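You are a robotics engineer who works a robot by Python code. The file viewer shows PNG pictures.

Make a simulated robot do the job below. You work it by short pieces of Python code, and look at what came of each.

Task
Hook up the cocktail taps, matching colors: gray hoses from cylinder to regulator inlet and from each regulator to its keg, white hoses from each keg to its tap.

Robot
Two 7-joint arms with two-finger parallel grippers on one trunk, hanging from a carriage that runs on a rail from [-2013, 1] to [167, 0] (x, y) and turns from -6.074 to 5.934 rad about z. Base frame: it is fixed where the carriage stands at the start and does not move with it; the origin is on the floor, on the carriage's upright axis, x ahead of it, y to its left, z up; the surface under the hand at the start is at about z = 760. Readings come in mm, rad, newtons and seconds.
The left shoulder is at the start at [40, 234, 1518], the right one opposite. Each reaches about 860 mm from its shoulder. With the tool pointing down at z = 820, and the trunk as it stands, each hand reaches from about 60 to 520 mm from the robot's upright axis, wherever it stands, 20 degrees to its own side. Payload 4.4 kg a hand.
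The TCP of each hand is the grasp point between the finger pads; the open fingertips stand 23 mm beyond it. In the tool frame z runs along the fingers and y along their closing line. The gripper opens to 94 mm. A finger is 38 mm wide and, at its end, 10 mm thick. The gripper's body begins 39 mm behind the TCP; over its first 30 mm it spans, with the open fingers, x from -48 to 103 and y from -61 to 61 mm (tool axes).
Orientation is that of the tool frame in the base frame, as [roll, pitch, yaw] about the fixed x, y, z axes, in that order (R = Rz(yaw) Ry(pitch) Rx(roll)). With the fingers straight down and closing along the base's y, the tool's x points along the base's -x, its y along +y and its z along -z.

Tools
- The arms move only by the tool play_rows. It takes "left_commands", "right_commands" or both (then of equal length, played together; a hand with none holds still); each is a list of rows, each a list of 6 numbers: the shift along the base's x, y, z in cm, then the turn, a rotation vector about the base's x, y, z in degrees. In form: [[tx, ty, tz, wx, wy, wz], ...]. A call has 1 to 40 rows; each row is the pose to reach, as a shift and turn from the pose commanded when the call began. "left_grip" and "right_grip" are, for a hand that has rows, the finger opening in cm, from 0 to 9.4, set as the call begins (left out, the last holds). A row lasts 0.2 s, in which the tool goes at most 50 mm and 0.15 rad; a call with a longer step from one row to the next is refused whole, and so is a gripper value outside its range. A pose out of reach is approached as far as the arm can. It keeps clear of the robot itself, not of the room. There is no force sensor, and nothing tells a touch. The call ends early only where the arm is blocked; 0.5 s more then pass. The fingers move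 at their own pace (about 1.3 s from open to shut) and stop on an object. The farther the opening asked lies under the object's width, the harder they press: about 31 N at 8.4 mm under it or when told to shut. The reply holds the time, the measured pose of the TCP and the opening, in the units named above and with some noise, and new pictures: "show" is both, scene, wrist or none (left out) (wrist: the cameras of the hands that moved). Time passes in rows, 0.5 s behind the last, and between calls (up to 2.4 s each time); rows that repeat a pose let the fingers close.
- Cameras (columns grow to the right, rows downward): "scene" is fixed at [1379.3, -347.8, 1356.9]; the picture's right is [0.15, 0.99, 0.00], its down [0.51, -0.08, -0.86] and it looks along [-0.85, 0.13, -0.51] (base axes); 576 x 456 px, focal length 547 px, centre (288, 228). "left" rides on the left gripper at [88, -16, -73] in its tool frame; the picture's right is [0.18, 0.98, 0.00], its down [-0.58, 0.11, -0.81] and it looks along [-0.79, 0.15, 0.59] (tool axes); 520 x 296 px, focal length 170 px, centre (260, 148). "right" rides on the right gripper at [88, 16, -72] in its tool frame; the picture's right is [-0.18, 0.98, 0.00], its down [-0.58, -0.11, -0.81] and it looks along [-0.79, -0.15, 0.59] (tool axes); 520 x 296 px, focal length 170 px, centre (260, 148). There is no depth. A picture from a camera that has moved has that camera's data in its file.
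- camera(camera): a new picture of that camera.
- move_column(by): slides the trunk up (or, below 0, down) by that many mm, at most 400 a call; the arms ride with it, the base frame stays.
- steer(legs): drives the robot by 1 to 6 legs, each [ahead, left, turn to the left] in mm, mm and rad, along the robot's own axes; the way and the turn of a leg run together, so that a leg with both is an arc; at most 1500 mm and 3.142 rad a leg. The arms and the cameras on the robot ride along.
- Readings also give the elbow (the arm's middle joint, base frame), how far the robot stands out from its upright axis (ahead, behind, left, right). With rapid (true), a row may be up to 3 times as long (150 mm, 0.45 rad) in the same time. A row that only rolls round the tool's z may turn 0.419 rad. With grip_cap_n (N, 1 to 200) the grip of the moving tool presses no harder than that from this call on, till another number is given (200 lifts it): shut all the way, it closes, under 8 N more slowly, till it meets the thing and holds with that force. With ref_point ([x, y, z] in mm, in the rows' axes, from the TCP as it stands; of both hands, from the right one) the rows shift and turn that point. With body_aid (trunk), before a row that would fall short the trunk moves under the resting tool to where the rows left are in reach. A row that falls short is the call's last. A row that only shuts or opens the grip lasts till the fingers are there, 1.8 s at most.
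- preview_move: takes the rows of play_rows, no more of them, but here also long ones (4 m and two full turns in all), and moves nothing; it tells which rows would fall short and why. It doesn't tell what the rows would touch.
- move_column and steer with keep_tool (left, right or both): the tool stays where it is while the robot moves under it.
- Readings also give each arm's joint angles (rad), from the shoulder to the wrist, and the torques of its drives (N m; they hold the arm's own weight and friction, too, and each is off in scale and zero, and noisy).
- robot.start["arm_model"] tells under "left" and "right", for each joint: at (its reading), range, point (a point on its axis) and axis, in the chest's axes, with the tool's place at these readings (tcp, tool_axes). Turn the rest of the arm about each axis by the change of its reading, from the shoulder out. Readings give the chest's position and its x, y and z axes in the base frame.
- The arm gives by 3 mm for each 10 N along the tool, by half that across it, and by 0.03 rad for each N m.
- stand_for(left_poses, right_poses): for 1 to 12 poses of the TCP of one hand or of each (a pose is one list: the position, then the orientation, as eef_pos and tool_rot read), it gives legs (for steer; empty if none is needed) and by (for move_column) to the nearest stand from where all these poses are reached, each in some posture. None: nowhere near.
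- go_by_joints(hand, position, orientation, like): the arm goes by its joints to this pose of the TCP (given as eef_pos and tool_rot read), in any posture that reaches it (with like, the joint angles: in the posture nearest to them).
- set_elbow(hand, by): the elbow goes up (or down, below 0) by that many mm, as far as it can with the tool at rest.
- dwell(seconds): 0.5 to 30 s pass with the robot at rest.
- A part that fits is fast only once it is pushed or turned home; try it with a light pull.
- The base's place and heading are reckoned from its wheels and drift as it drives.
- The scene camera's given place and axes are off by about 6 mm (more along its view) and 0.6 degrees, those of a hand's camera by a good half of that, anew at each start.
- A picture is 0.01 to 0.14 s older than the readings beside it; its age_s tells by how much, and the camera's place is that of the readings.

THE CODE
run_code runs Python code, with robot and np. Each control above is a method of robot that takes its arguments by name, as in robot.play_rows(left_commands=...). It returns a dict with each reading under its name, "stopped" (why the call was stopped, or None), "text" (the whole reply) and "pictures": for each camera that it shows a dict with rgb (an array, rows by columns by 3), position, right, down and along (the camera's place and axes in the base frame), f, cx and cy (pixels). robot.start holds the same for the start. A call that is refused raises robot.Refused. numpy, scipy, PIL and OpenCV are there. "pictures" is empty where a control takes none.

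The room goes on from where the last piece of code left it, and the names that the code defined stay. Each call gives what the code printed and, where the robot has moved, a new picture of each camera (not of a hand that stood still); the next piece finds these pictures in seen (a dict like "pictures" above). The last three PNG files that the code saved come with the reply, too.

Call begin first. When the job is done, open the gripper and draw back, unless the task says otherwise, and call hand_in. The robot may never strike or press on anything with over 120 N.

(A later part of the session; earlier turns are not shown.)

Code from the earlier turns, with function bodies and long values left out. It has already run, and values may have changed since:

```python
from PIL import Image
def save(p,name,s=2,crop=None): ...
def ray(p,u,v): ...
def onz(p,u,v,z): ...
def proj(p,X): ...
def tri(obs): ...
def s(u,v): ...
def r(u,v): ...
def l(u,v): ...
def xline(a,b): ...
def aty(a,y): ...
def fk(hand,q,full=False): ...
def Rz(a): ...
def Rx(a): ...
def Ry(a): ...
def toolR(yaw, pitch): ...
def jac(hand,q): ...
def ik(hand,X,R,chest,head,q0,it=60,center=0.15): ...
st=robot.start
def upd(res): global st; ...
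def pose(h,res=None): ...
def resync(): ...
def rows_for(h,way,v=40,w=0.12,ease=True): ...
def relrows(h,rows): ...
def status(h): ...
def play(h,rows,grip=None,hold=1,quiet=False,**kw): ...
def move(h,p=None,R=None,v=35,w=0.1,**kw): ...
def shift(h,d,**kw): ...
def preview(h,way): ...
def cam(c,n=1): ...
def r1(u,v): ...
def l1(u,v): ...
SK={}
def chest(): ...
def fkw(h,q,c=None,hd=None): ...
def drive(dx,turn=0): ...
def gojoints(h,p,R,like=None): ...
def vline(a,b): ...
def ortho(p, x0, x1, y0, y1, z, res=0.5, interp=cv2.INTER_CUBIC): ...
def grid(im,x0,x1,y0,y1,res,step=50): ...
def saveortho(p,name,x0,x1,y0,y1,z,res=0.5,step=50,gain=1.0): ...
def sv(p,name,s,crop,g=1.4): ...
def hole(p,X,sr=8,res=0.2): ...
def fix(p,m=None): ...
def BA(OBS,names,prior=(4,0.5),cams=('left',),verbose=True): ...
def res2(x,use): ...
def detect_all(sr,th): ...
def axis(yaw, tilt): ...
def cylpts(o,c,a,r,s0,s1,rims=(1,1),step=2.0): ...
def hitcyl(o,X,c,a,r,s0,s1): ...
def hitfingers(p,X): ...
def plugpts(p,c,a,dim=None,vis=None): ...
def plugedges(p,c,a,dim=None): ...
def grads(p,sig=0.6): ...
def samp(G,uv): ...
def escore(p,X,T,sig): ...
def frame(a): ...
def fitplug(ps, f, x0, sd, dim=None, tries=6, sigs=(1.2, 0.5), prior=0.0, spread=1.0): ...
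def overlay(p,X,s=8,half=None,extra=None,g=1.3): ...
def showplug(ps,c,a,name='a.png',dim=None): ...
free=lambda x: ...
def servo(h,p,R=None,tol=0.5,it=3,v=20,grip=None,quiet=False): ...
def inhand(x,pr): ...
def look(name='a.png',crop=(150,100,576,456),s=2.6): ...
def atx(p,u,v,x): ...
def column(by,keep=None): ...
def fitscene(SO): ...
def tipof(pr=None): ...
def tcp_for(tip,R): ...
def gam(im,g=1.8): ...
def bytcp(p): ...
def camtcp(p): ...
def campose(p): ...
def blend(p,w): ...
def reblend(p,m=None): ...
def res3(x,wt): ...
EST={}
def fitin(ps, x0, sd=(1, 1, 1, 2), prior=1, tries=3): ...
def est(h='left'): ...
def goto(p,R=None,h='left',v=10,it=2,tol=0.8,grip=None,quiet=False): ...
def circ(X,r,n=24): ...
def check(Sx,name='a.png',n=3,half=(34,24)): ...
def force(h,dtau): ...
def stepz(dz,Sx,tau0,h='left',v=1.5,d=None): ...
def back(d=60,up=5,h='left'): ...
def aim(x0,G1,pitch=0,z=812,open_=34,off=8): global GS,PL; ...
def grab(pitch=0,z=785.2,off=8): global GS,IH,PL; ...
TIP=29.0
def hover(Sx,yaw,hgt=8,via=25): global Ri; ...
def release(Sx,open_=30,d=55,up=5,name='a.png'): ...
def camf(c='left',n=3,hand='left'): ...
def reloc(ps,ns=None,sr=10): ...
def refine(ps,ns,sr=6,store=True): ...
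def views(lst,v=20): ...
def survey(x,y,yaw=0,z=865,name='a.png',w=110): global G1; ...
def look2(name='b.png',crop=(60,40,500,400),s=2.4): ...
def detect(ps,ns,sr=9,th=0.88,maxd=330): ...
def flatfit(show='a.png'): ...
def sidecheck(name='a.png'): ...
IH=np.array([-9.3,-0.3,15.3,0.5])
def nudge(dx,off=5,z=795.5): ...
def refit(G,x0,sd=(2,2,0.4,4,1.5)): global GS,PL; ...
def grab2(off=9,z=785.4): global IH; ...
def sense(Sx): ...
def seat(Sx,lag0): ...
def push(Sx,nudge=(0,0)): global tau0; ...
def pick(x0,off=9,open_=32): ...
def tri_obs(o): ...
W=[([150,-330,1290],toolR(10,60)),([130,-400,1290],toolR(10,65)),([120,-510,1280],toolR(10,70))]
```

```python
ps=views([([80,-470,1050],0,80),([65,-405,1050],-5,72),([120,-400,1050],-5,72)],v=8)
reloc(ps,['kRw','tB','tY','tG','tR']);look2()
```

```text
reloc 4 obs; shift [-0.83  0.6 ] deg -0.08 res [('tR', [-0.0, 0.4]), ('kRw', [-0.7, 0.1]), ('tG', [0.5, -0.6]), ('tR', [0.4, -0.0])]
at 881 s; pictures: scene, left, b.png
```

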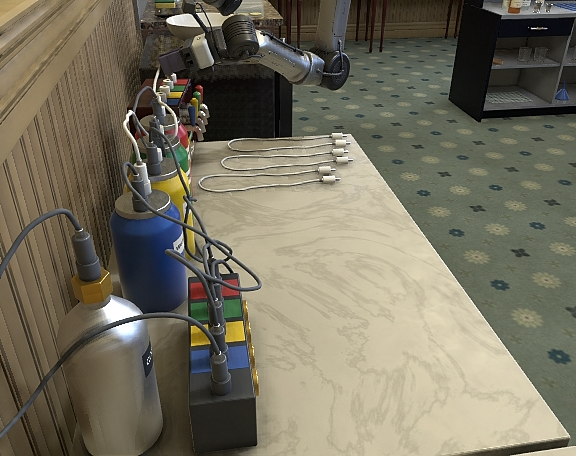

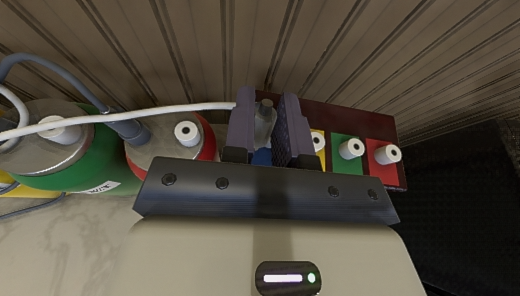

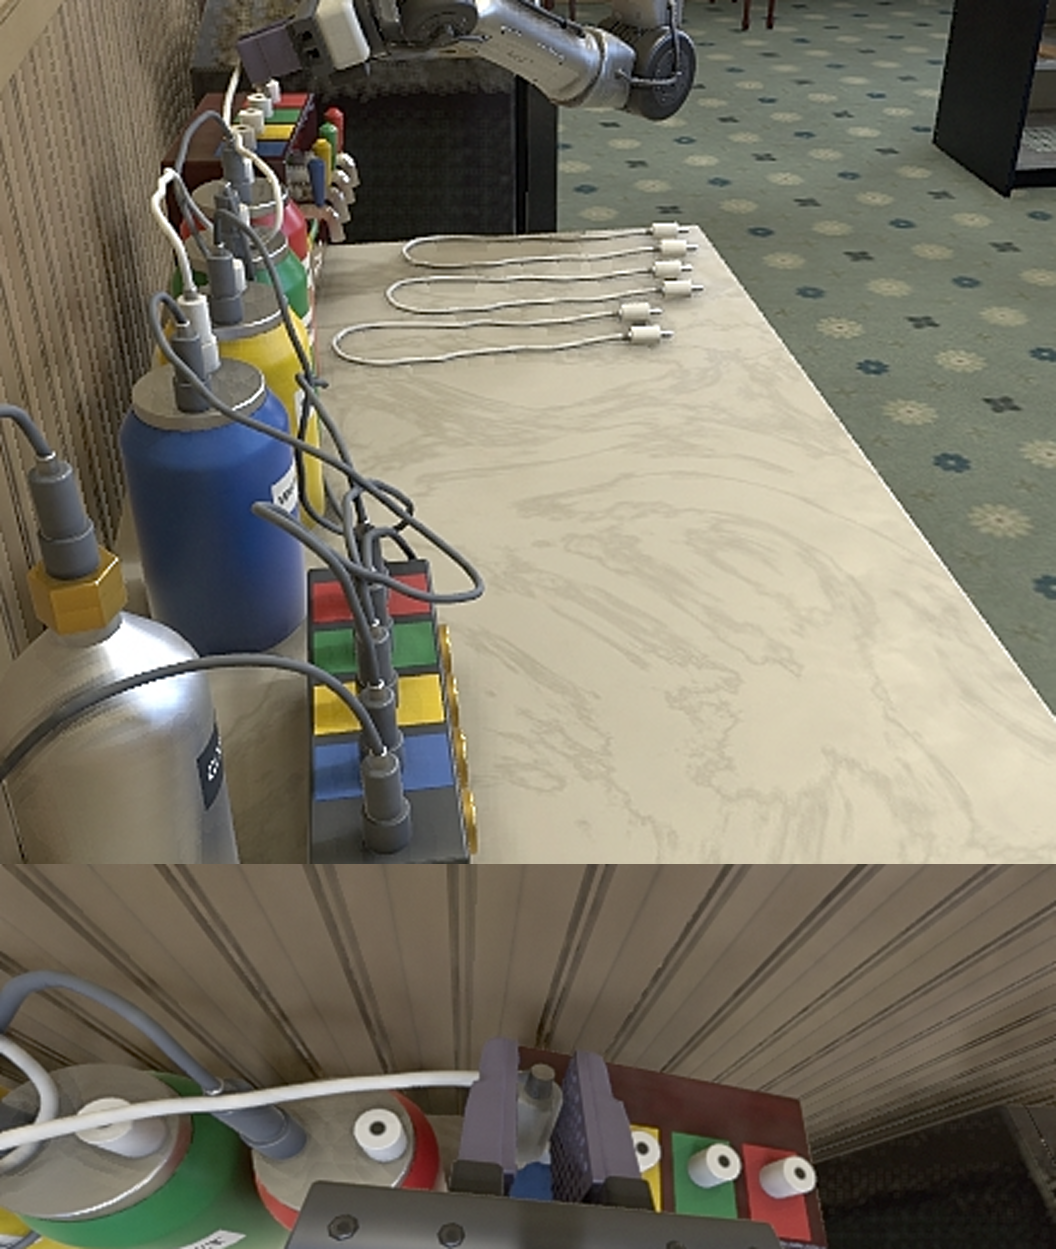

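```python
A=camf('left',4);sv(A,'a.png',9,(200,70,320,170))
B=camf('scene',4);sv(B,'b.png',7,(110,20,250,170))
```

```text
at 881 s; pictures: a.png, b.png
```

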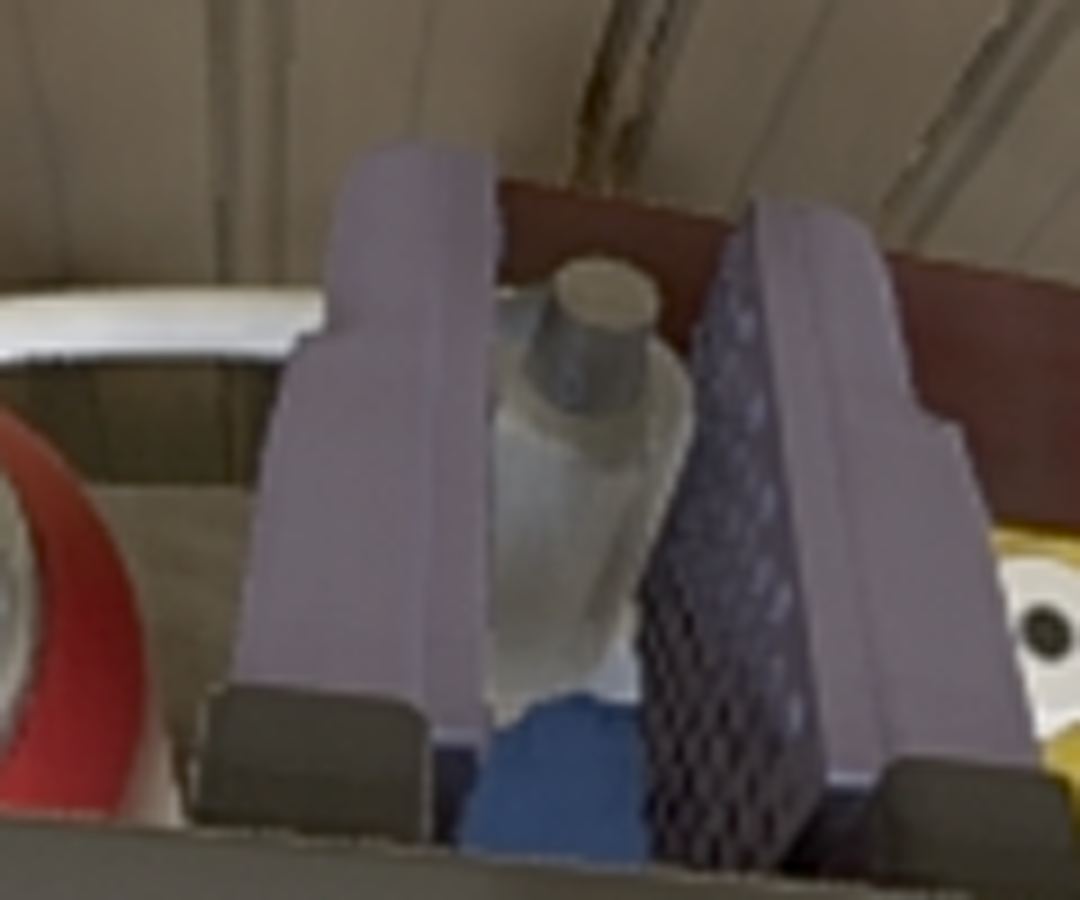

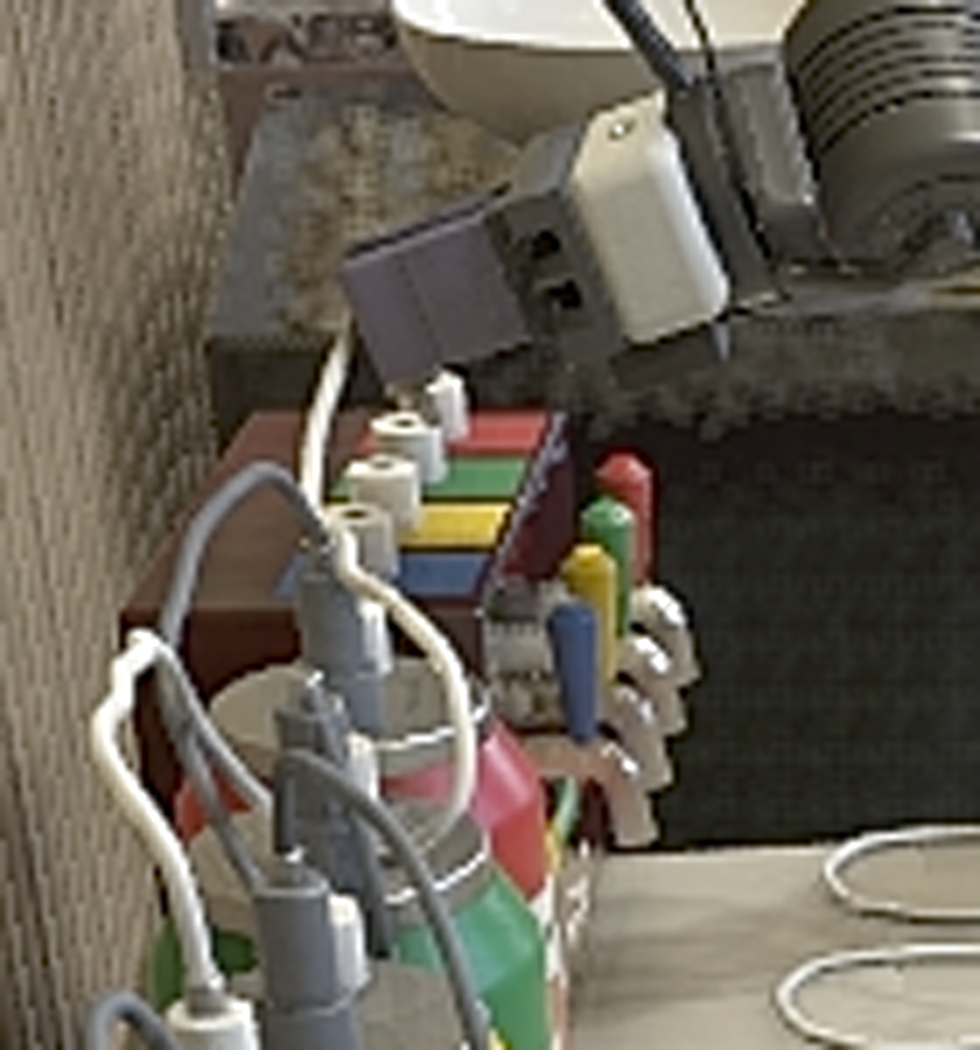

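```python
print(SK['tB'],preview('left',[(tcp_for(SK['tB']+[0,0,25],toolR(-4,89.4)),toolR(-4,89.4)),(tcp_for(SK['tB']+[0,0,-25],toolR(-4,89.4)),toolR(-4,89.4))]))
move('left',[95,-420,1055],toolR(-4,88),v=8,quiet=True)
A,B=hover(SK['tB'],-4,hgt=9,via=28);look2();sv(B,'c.png',7,(110,30,250,170))
```

```text
every row is in reach
[  91.76 -435.5   970.  ] None
goto left at [  92.73 -419.75 1018.1 ] miss [ 0.36  0.42 -0.46] rot [ 0.   -0.26  0.12] grip 17.6 q [-0.056, -0.112, 0.309, 1.89, 1.187, -0.721, 1.937]
tip-socket (model) [0.57 0.42 8.54] axis [ 0.  0. -1.]
at 884 s; pictures: scene, left, a.png, b.png, c.png
```

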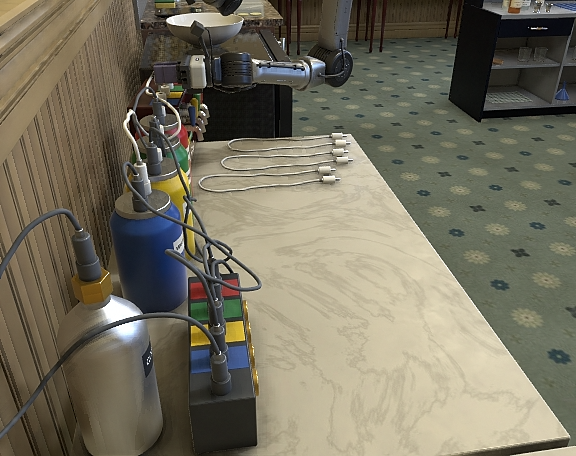

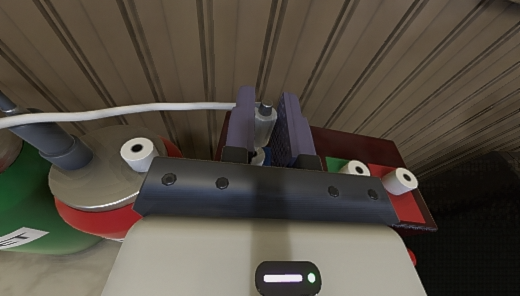

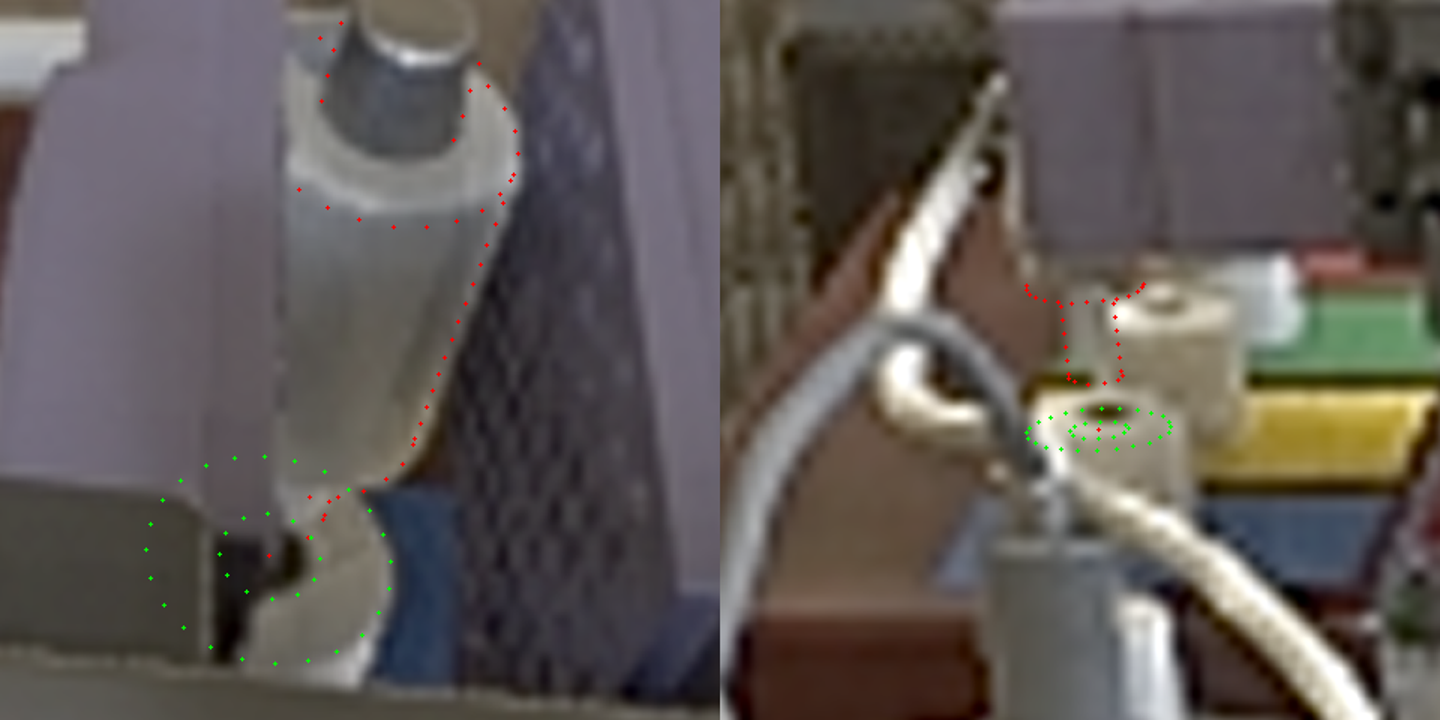

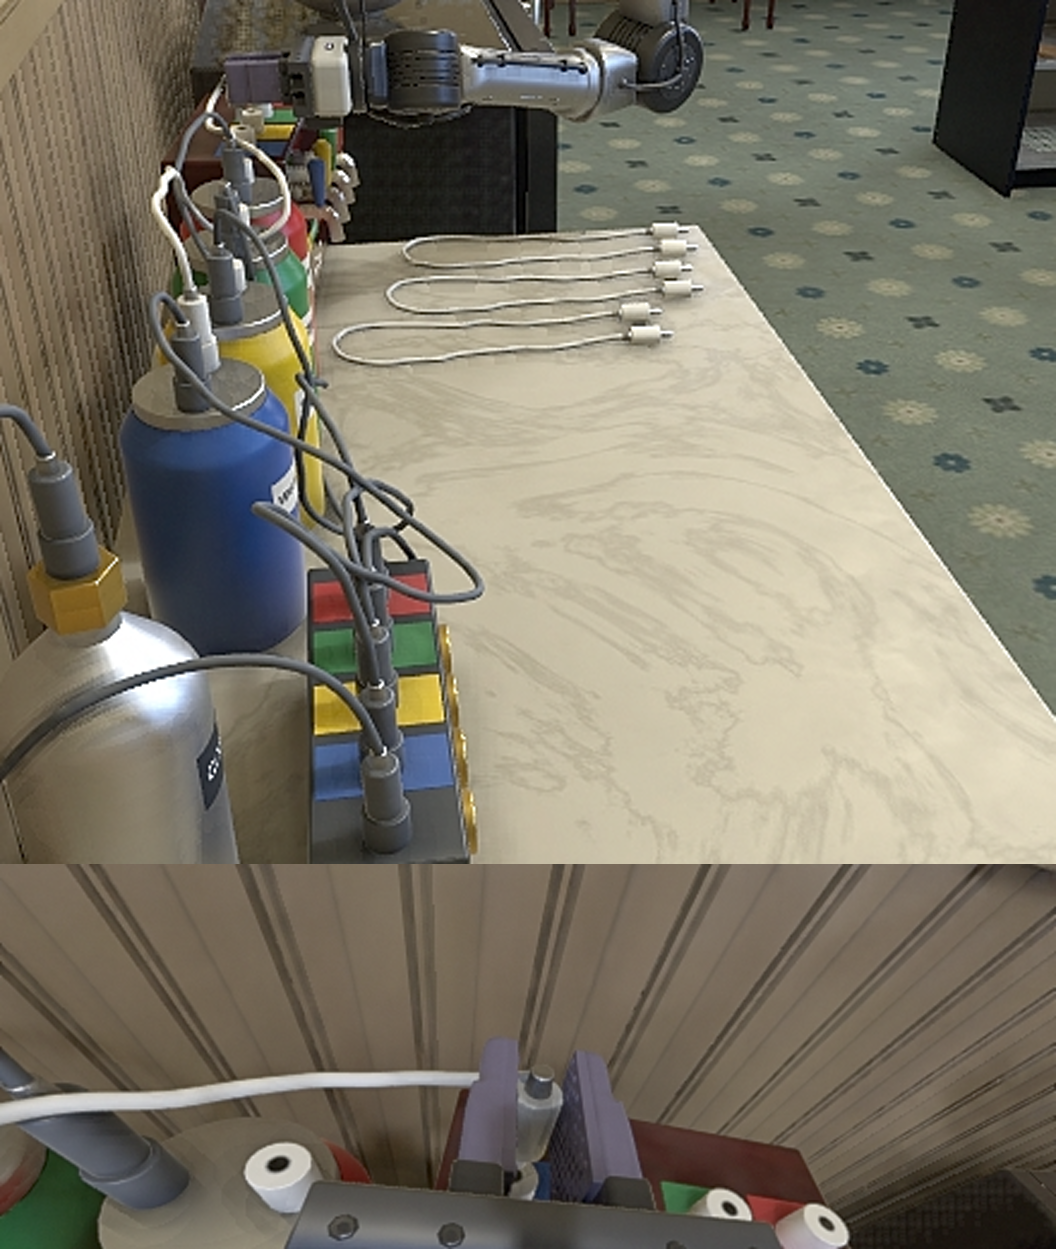

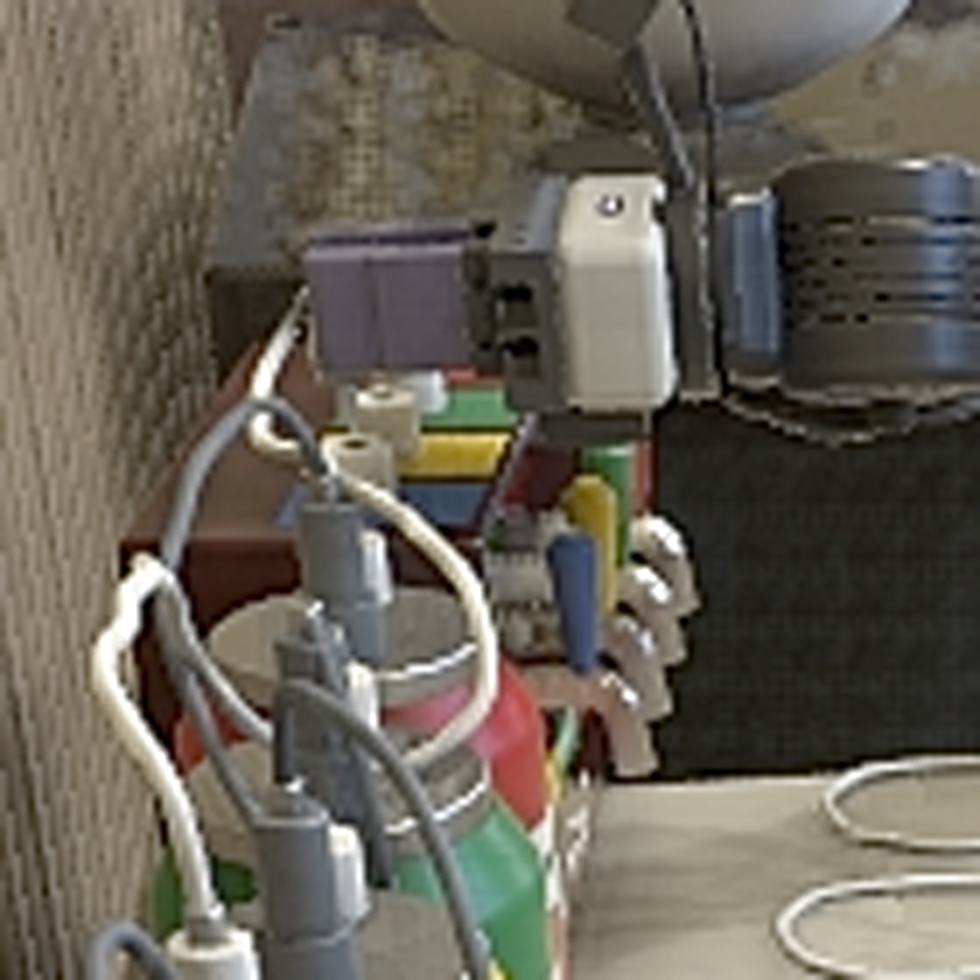

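```python
def seat(Sx,lag0):
    log=[]
    for i in range(24):
        shift('left',[0,0,-2],v=1.5,hold=0,quiet=True)
        tip,lag,F=sense(Sx);lag-=lag0;log.append((round(float(tip[2]),1),round(float(lag),1),int(F[2])))
        if tip[2]>-4 and (lag>6.5 or F[2]<-14): print('BLOCKED EARLY',log);shift('left',[0,0,lag+4],v=3,quiet=True);return False
        if lag>11 or F[2]<-21 or tip[2]<-19: break
        if len(log)>2 and tip[2]<-13.3 and F[2]<-FM and log[-1][0]>log[-2][0]-0.6: break
    print('push (tip z, lag, Fz)',log,'tip',tip);z0=np.mean([l_[0] for l_ in log[-2:]])
    sv(camf('scene'),'c.png',7,(110,30,250,170))
    if z0>-11: print('NOT DEEP');shift('left',[0,0,lag],v=3,quiet=True);return False
    up=lag-2.5;shift('left',[0,0,up],v=3,hold=0,quiet=True);log=[]
    for i in range(7):
        shift('left',[0,0,1.2],v=1.5,hold=0,quiet=True);up+=1.2
        tip,lag,F=sense(Sx);lag-=lag0;log.append((round(float(tip[2]),1),round(float(lag),1),int(F[2])))
        if F[2]>3 or lag<-3 or tip[2]>z0+2.5: break
    print('pull',log);held=tip[2]<z0+2.5
    shift('left',[0,0,-up+1],v=3,hold=1,quiet=True);tip,lag,F=sense(Sx);print('press',tip[2].round(1),int(F[2]))
    shift('left',[0,0,lag-lag0-1.5],v=3,hold=1,quiet=True);tip,lag,F=sense(Sx);print('rest',tip[2].round(1),F.round(0))
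    print('HELD' if held else 'CAME OUT');return held
FM=15
Ri=toolR(-4,87.8)
goto(tcp_for(SK['tB']+[0,0.2,8],Ri),Ri,v=3)
c_,a_=inhand(IH,EST['left']);e=c_+a_*TIP-SK['tB'];print(e)
ok=push(SK['tB'],(-e[0]*0.7,-(e[1]-0.3)*0.7));print(ok)
```

```text
goto left at [  92.14 -421.3  1017.88] miss [-0.16 -0.26 -0.08] rot [-0.01 -0.4  -0.39] grip 17.6 q [-0.049, -0.106, 0.307, 1.894, 1.143, -0.738, 1.976]
[ 0.02 -0.06  7.91]
push (tip z, lag, Fz) [(3.1, 0.9, 0), (2.0, 1.7, 0), (-0.3, 1.5, 0), (-2.5, 1.2, 0), (-4.1, 1.7, -2), (-6.6, 1.1, -3), (-7.4, 2.3, -4), (-8.5, 3.2, -5), (-9.3, 4.3, -9), (-9.4, 6.3, -12), (-13.9, 3.8, -11), (-14.0, 5.6, -14), (-13.5, 8.1, -16)] tip [ -0.19   0.08 -13.5 ]
pull [(-13.5, 1.4, -2), (-13.5, 0.2, 0), (-14.7, -2.1, 3)]
press -13.9 -15
rest -14.1 [-3.  1. -2.]
HELD
True
at 897 s; pictures: scene, left, c.png
```

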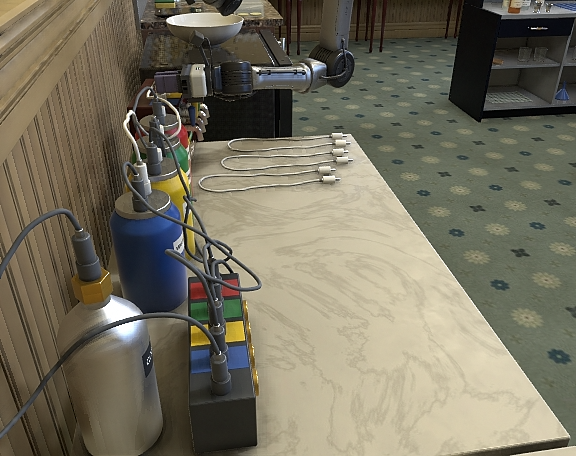

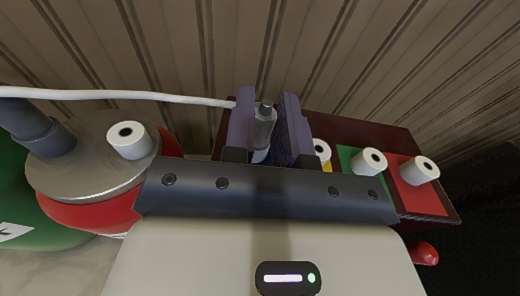

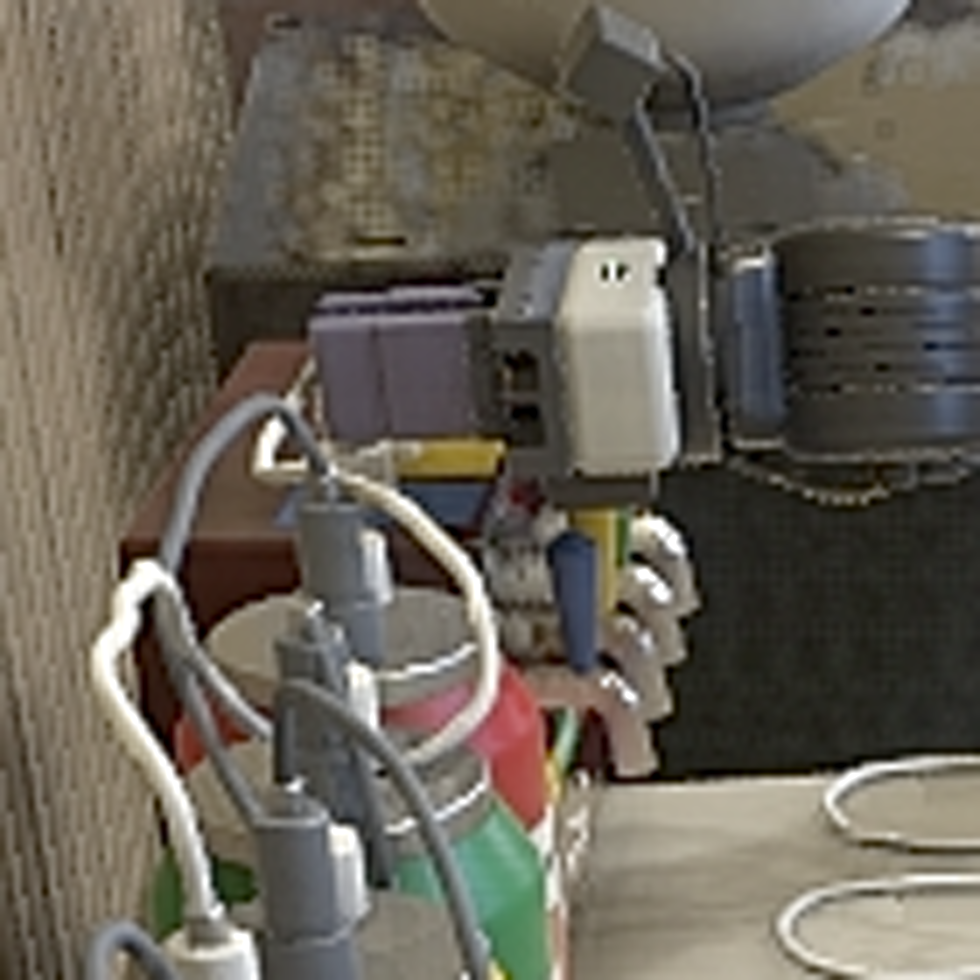

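```python
release(SK['tB'],open_=28,d=50,up=30);look2()
```

```text
at 901 s; pictures: scene, left, a.png, b.png
```

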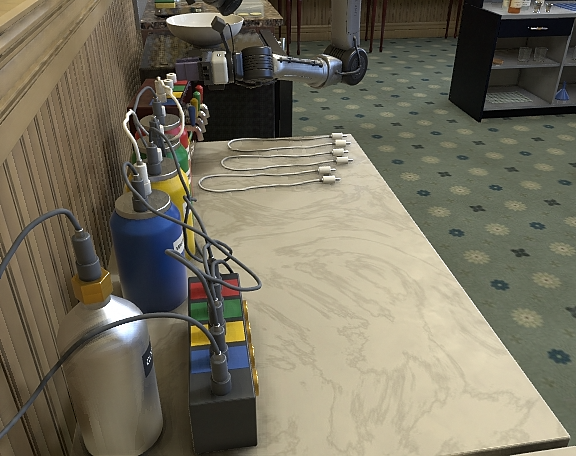

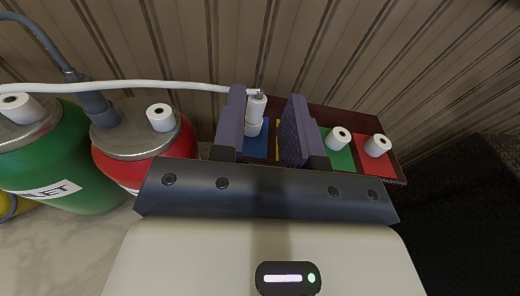

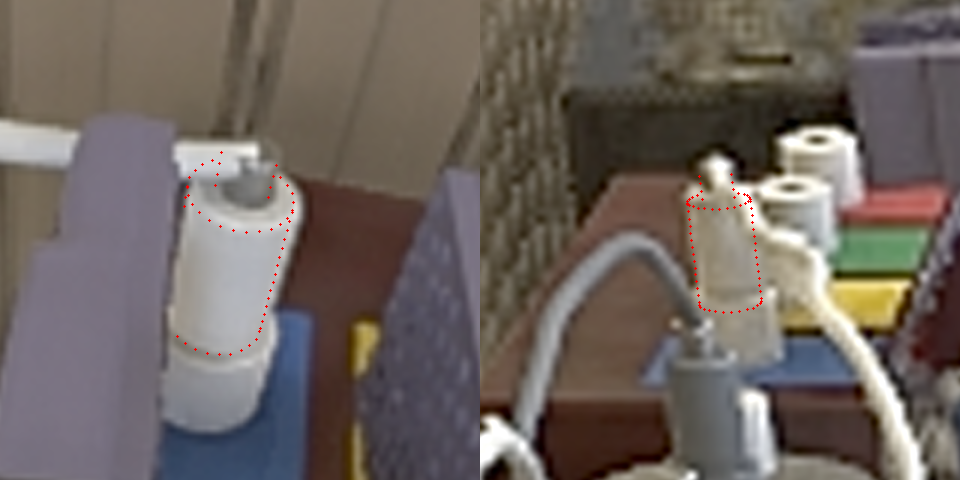

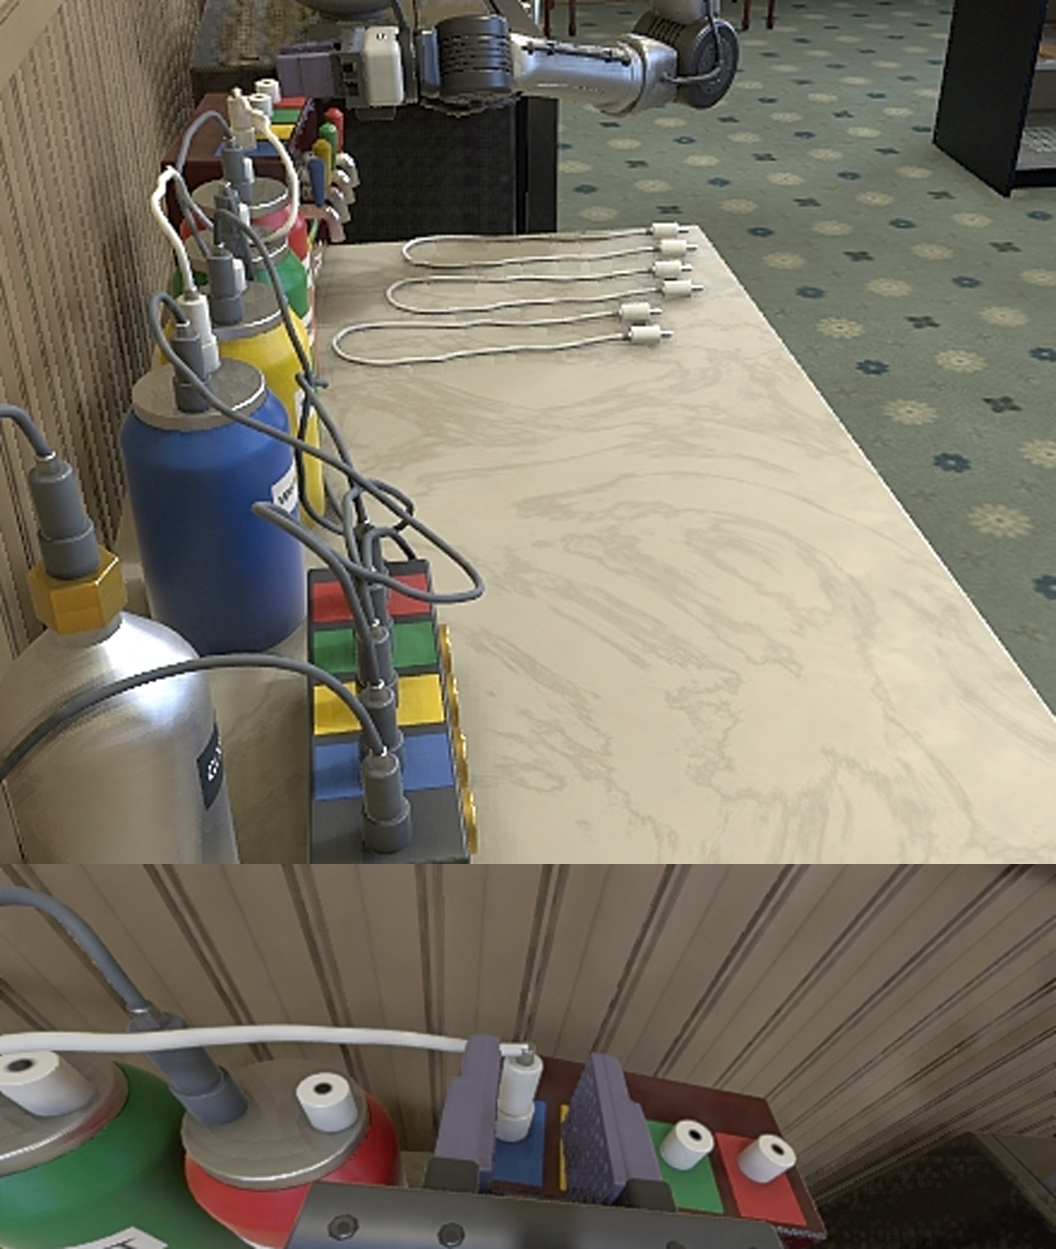

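```python
back(100,20)
ps=views([([300,-330,1090],0,66),([400,-345,1090],0,66)],v=18)
Image.fromarray(np.vstack([p['rgb'] for p in ps])).resize((1300,1480),Image.BICUBIC).save('b.png')
move('left',[230,-150,1030],toolR(0,45),v=22,quiet=True)
survey(198,-55,3)
```

```text
[-0.665, 0.094, 0.696, 1.99, 1.002, -1.07, 2.176]
at 914 s; pictures: scene, left, b.png, a.png
```

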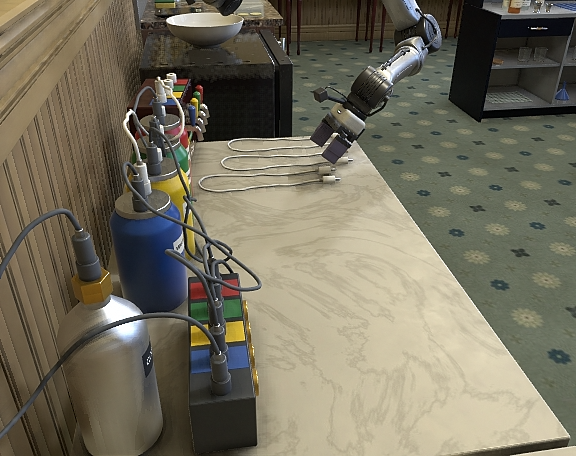

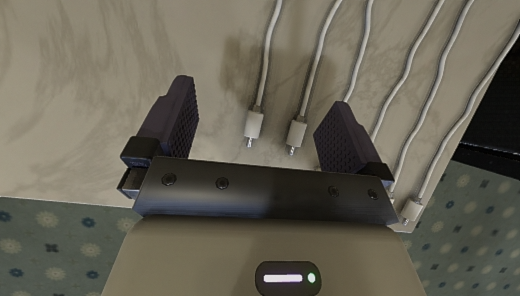

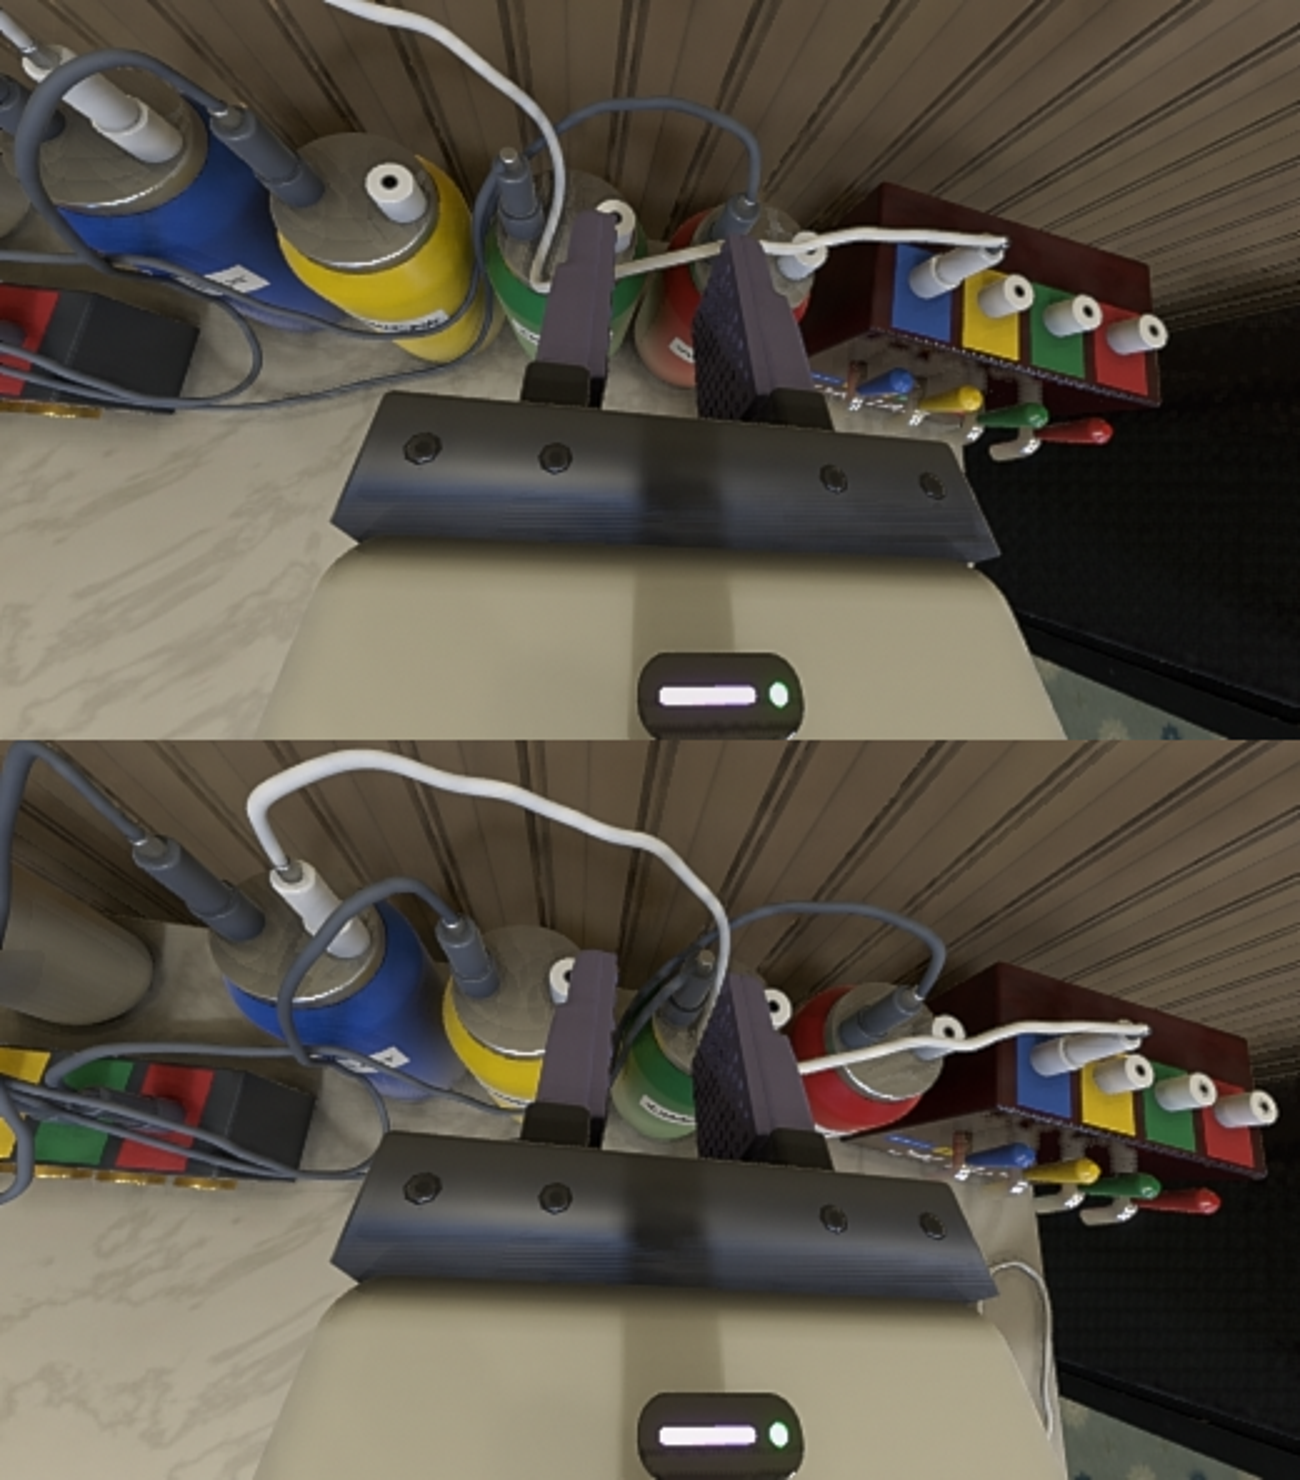

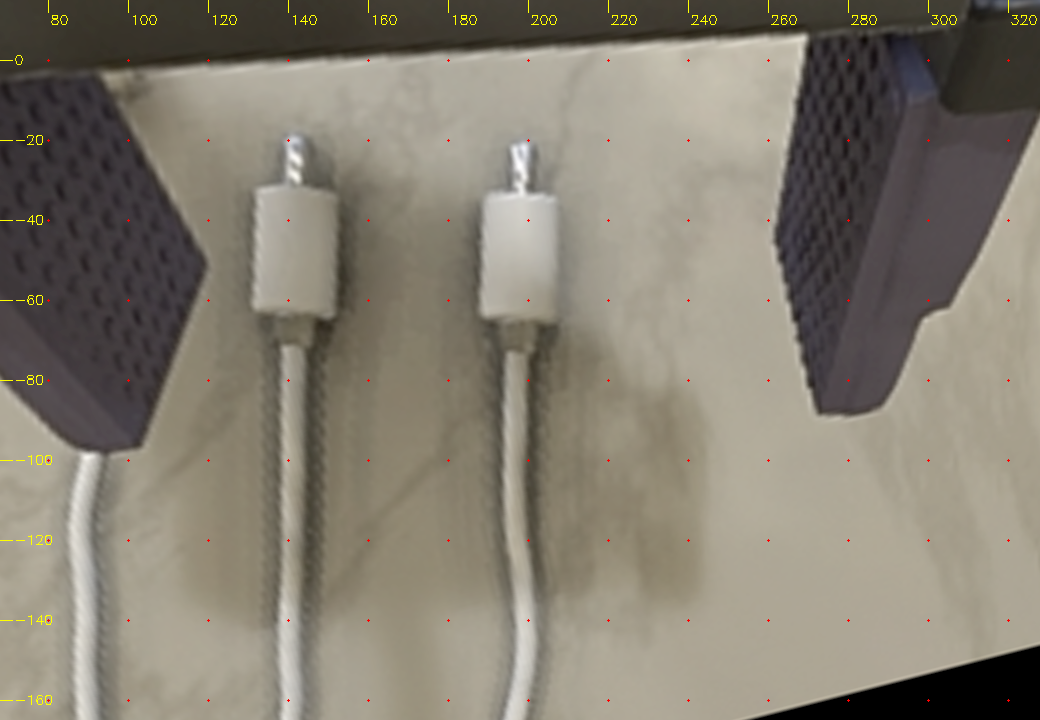

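```python
pick([197.8,-49.3,769.3,-1,0],off=9,open_=32);IH[1]=-0.45
```

```text
plug [197.74 -50.36 771.52  -1.72   1.89] -4.18 q [-0.525, 0.257, 0.431, 1.906, 0.428, -1.506, 2.524]
at [197.93 -58.65 784.01] plug before closing, tool frame [-6.75 -1.59 12.  ] tilt 3.5 skew -0.5
grip 17.5
IH [-6.99 -0.6  12.16  3.05] -4.3
flat: zt 14.8 tl -0.2 -> [-9.5   0.21 14.51 -0.07] -4.22
IH used [-8.75 -0.03 13.81  0.87]
at 924 s; pictures: scene, left, b.png, a.png
```

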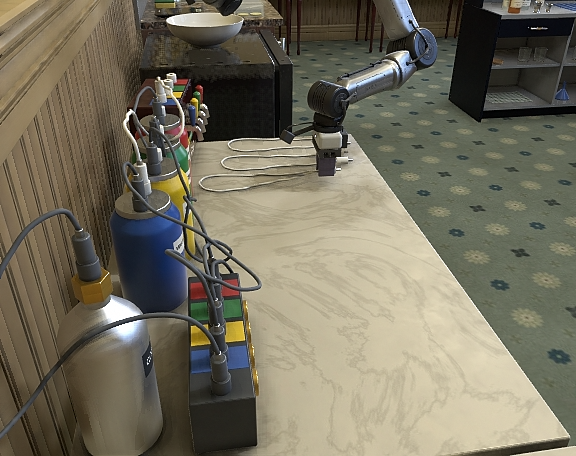

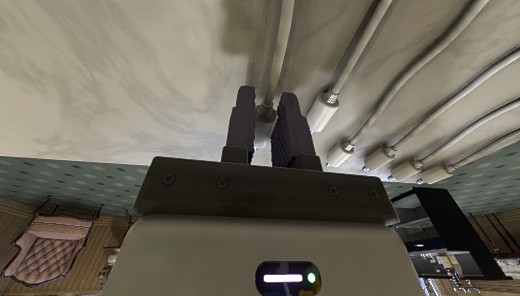

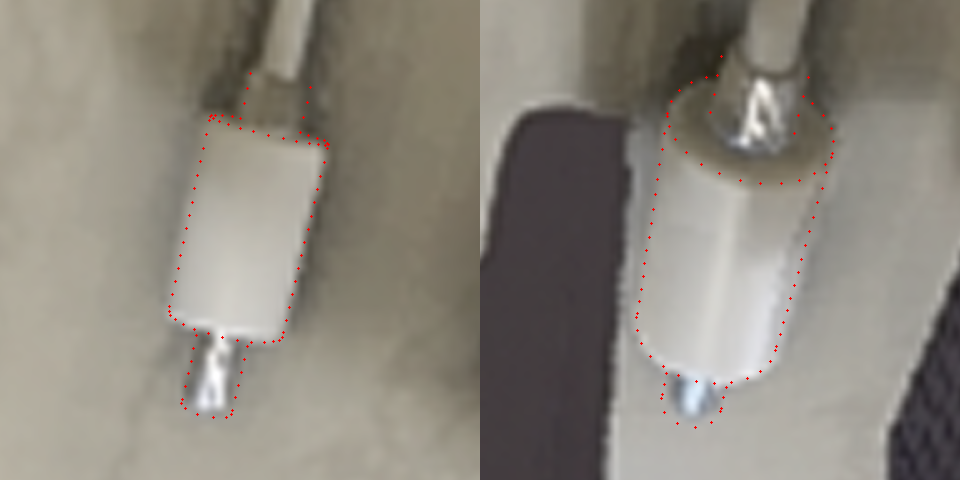

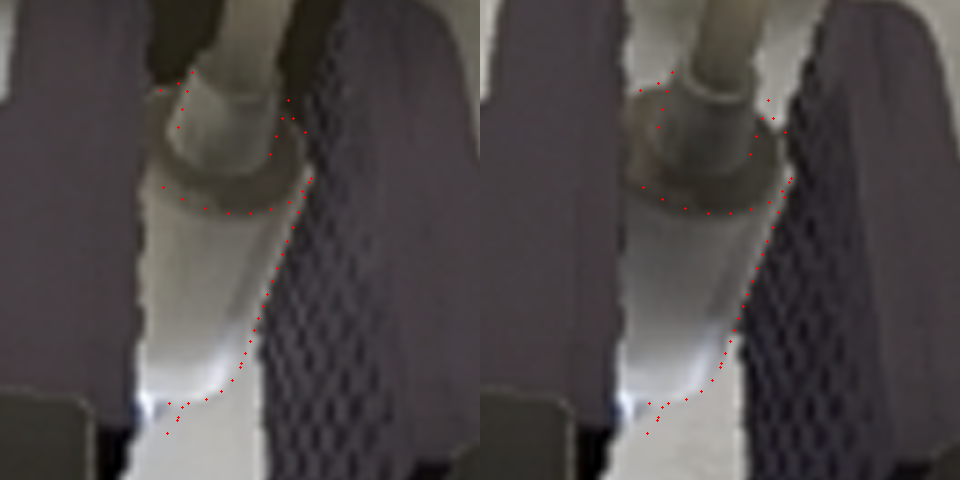

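```python
IH=np.array([-9.3,-0.45,14.5,0.5])
move('left',[240,-80,890],toolR(0,25),v=12,quiet=True)
move('left',[330,-190,1040],toolR(-8,70),v=14,quiet=True)
ps=views([([395,-340,1085],-8,72),([465,-365,1085],-8,72)],v=12)
reloc(ps,['kYw','kGw','kRw']);look2()
```

```text
reloc 2 obs; shift [-0.61 -0.21] deg -0.0 res [('kYw', [-0.1, 0.3]), ('kGw', [0.1, -0.4])]
at 936 s; pictures: scene, left, b.png
```

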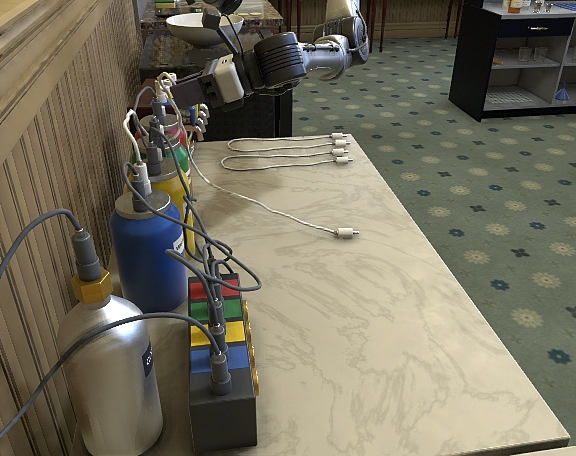

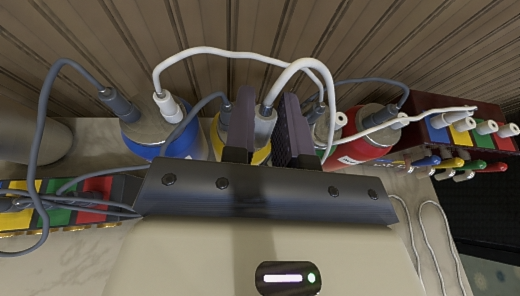

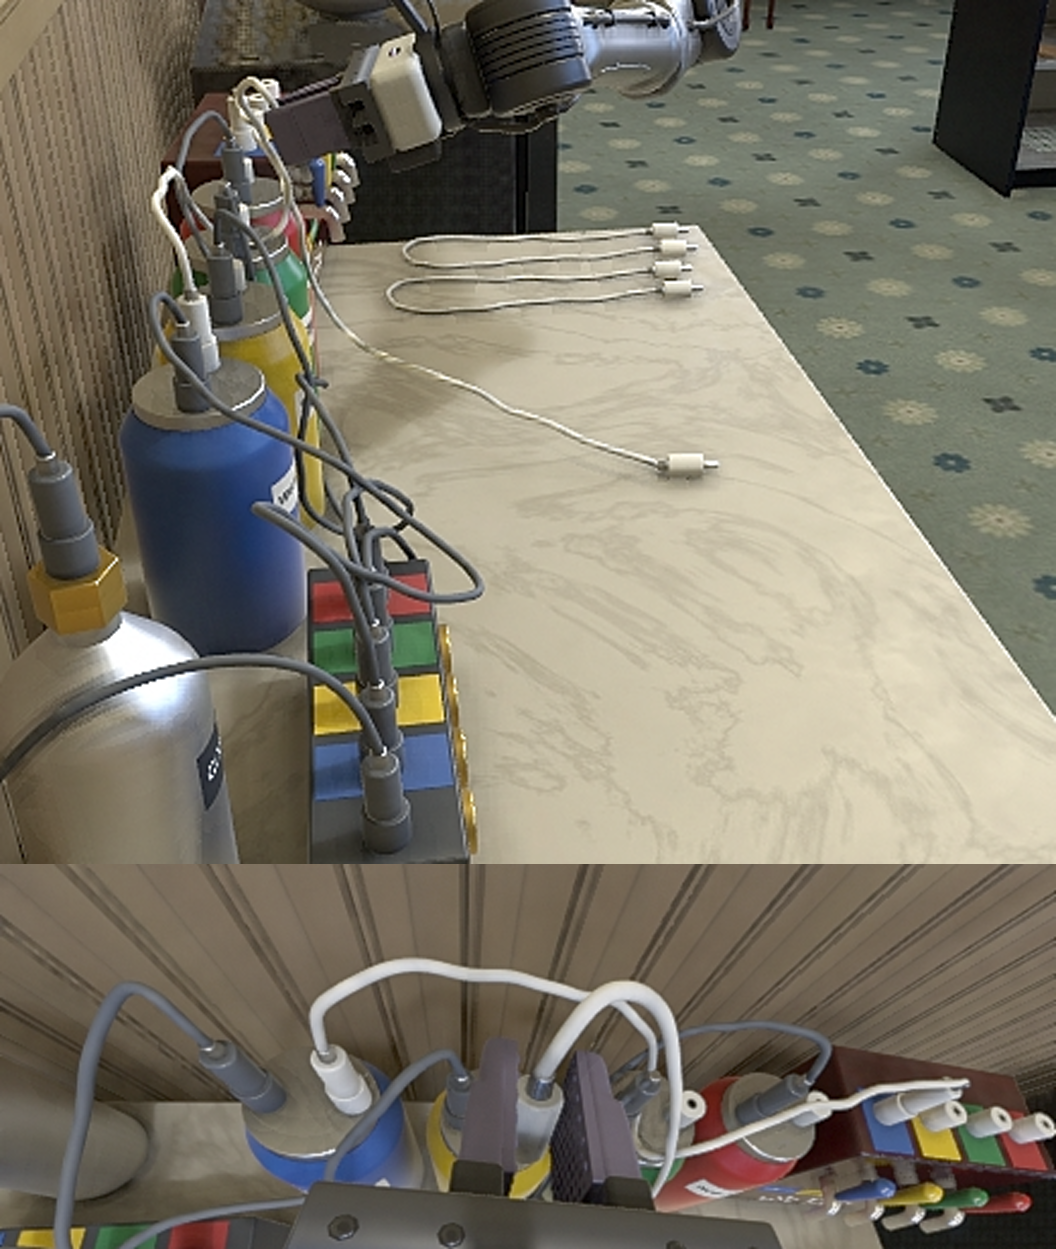

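```python
move('left',[436,-420,1070],toolR(-5,88),v=10,quiet=True)
A,B=hover(SK['kYw'],-5,hgt=9,via=28);look2()
```

```text
goto left at [ 433.54 -420.7  1018.19] miss [-0.73  0.67  0.76] rot [-0.12 -0.3  -0.36] grip 17.5 q [0.504, 0.456, 0.635, 0.827, 1.621, -1.138, 1.484]
tip-socket (model) [-0.62  0.61  9.78] axis [ 0.01 -0.   -1.  ]
at 942 s; pictures: scene, left, a.png, b.png
```

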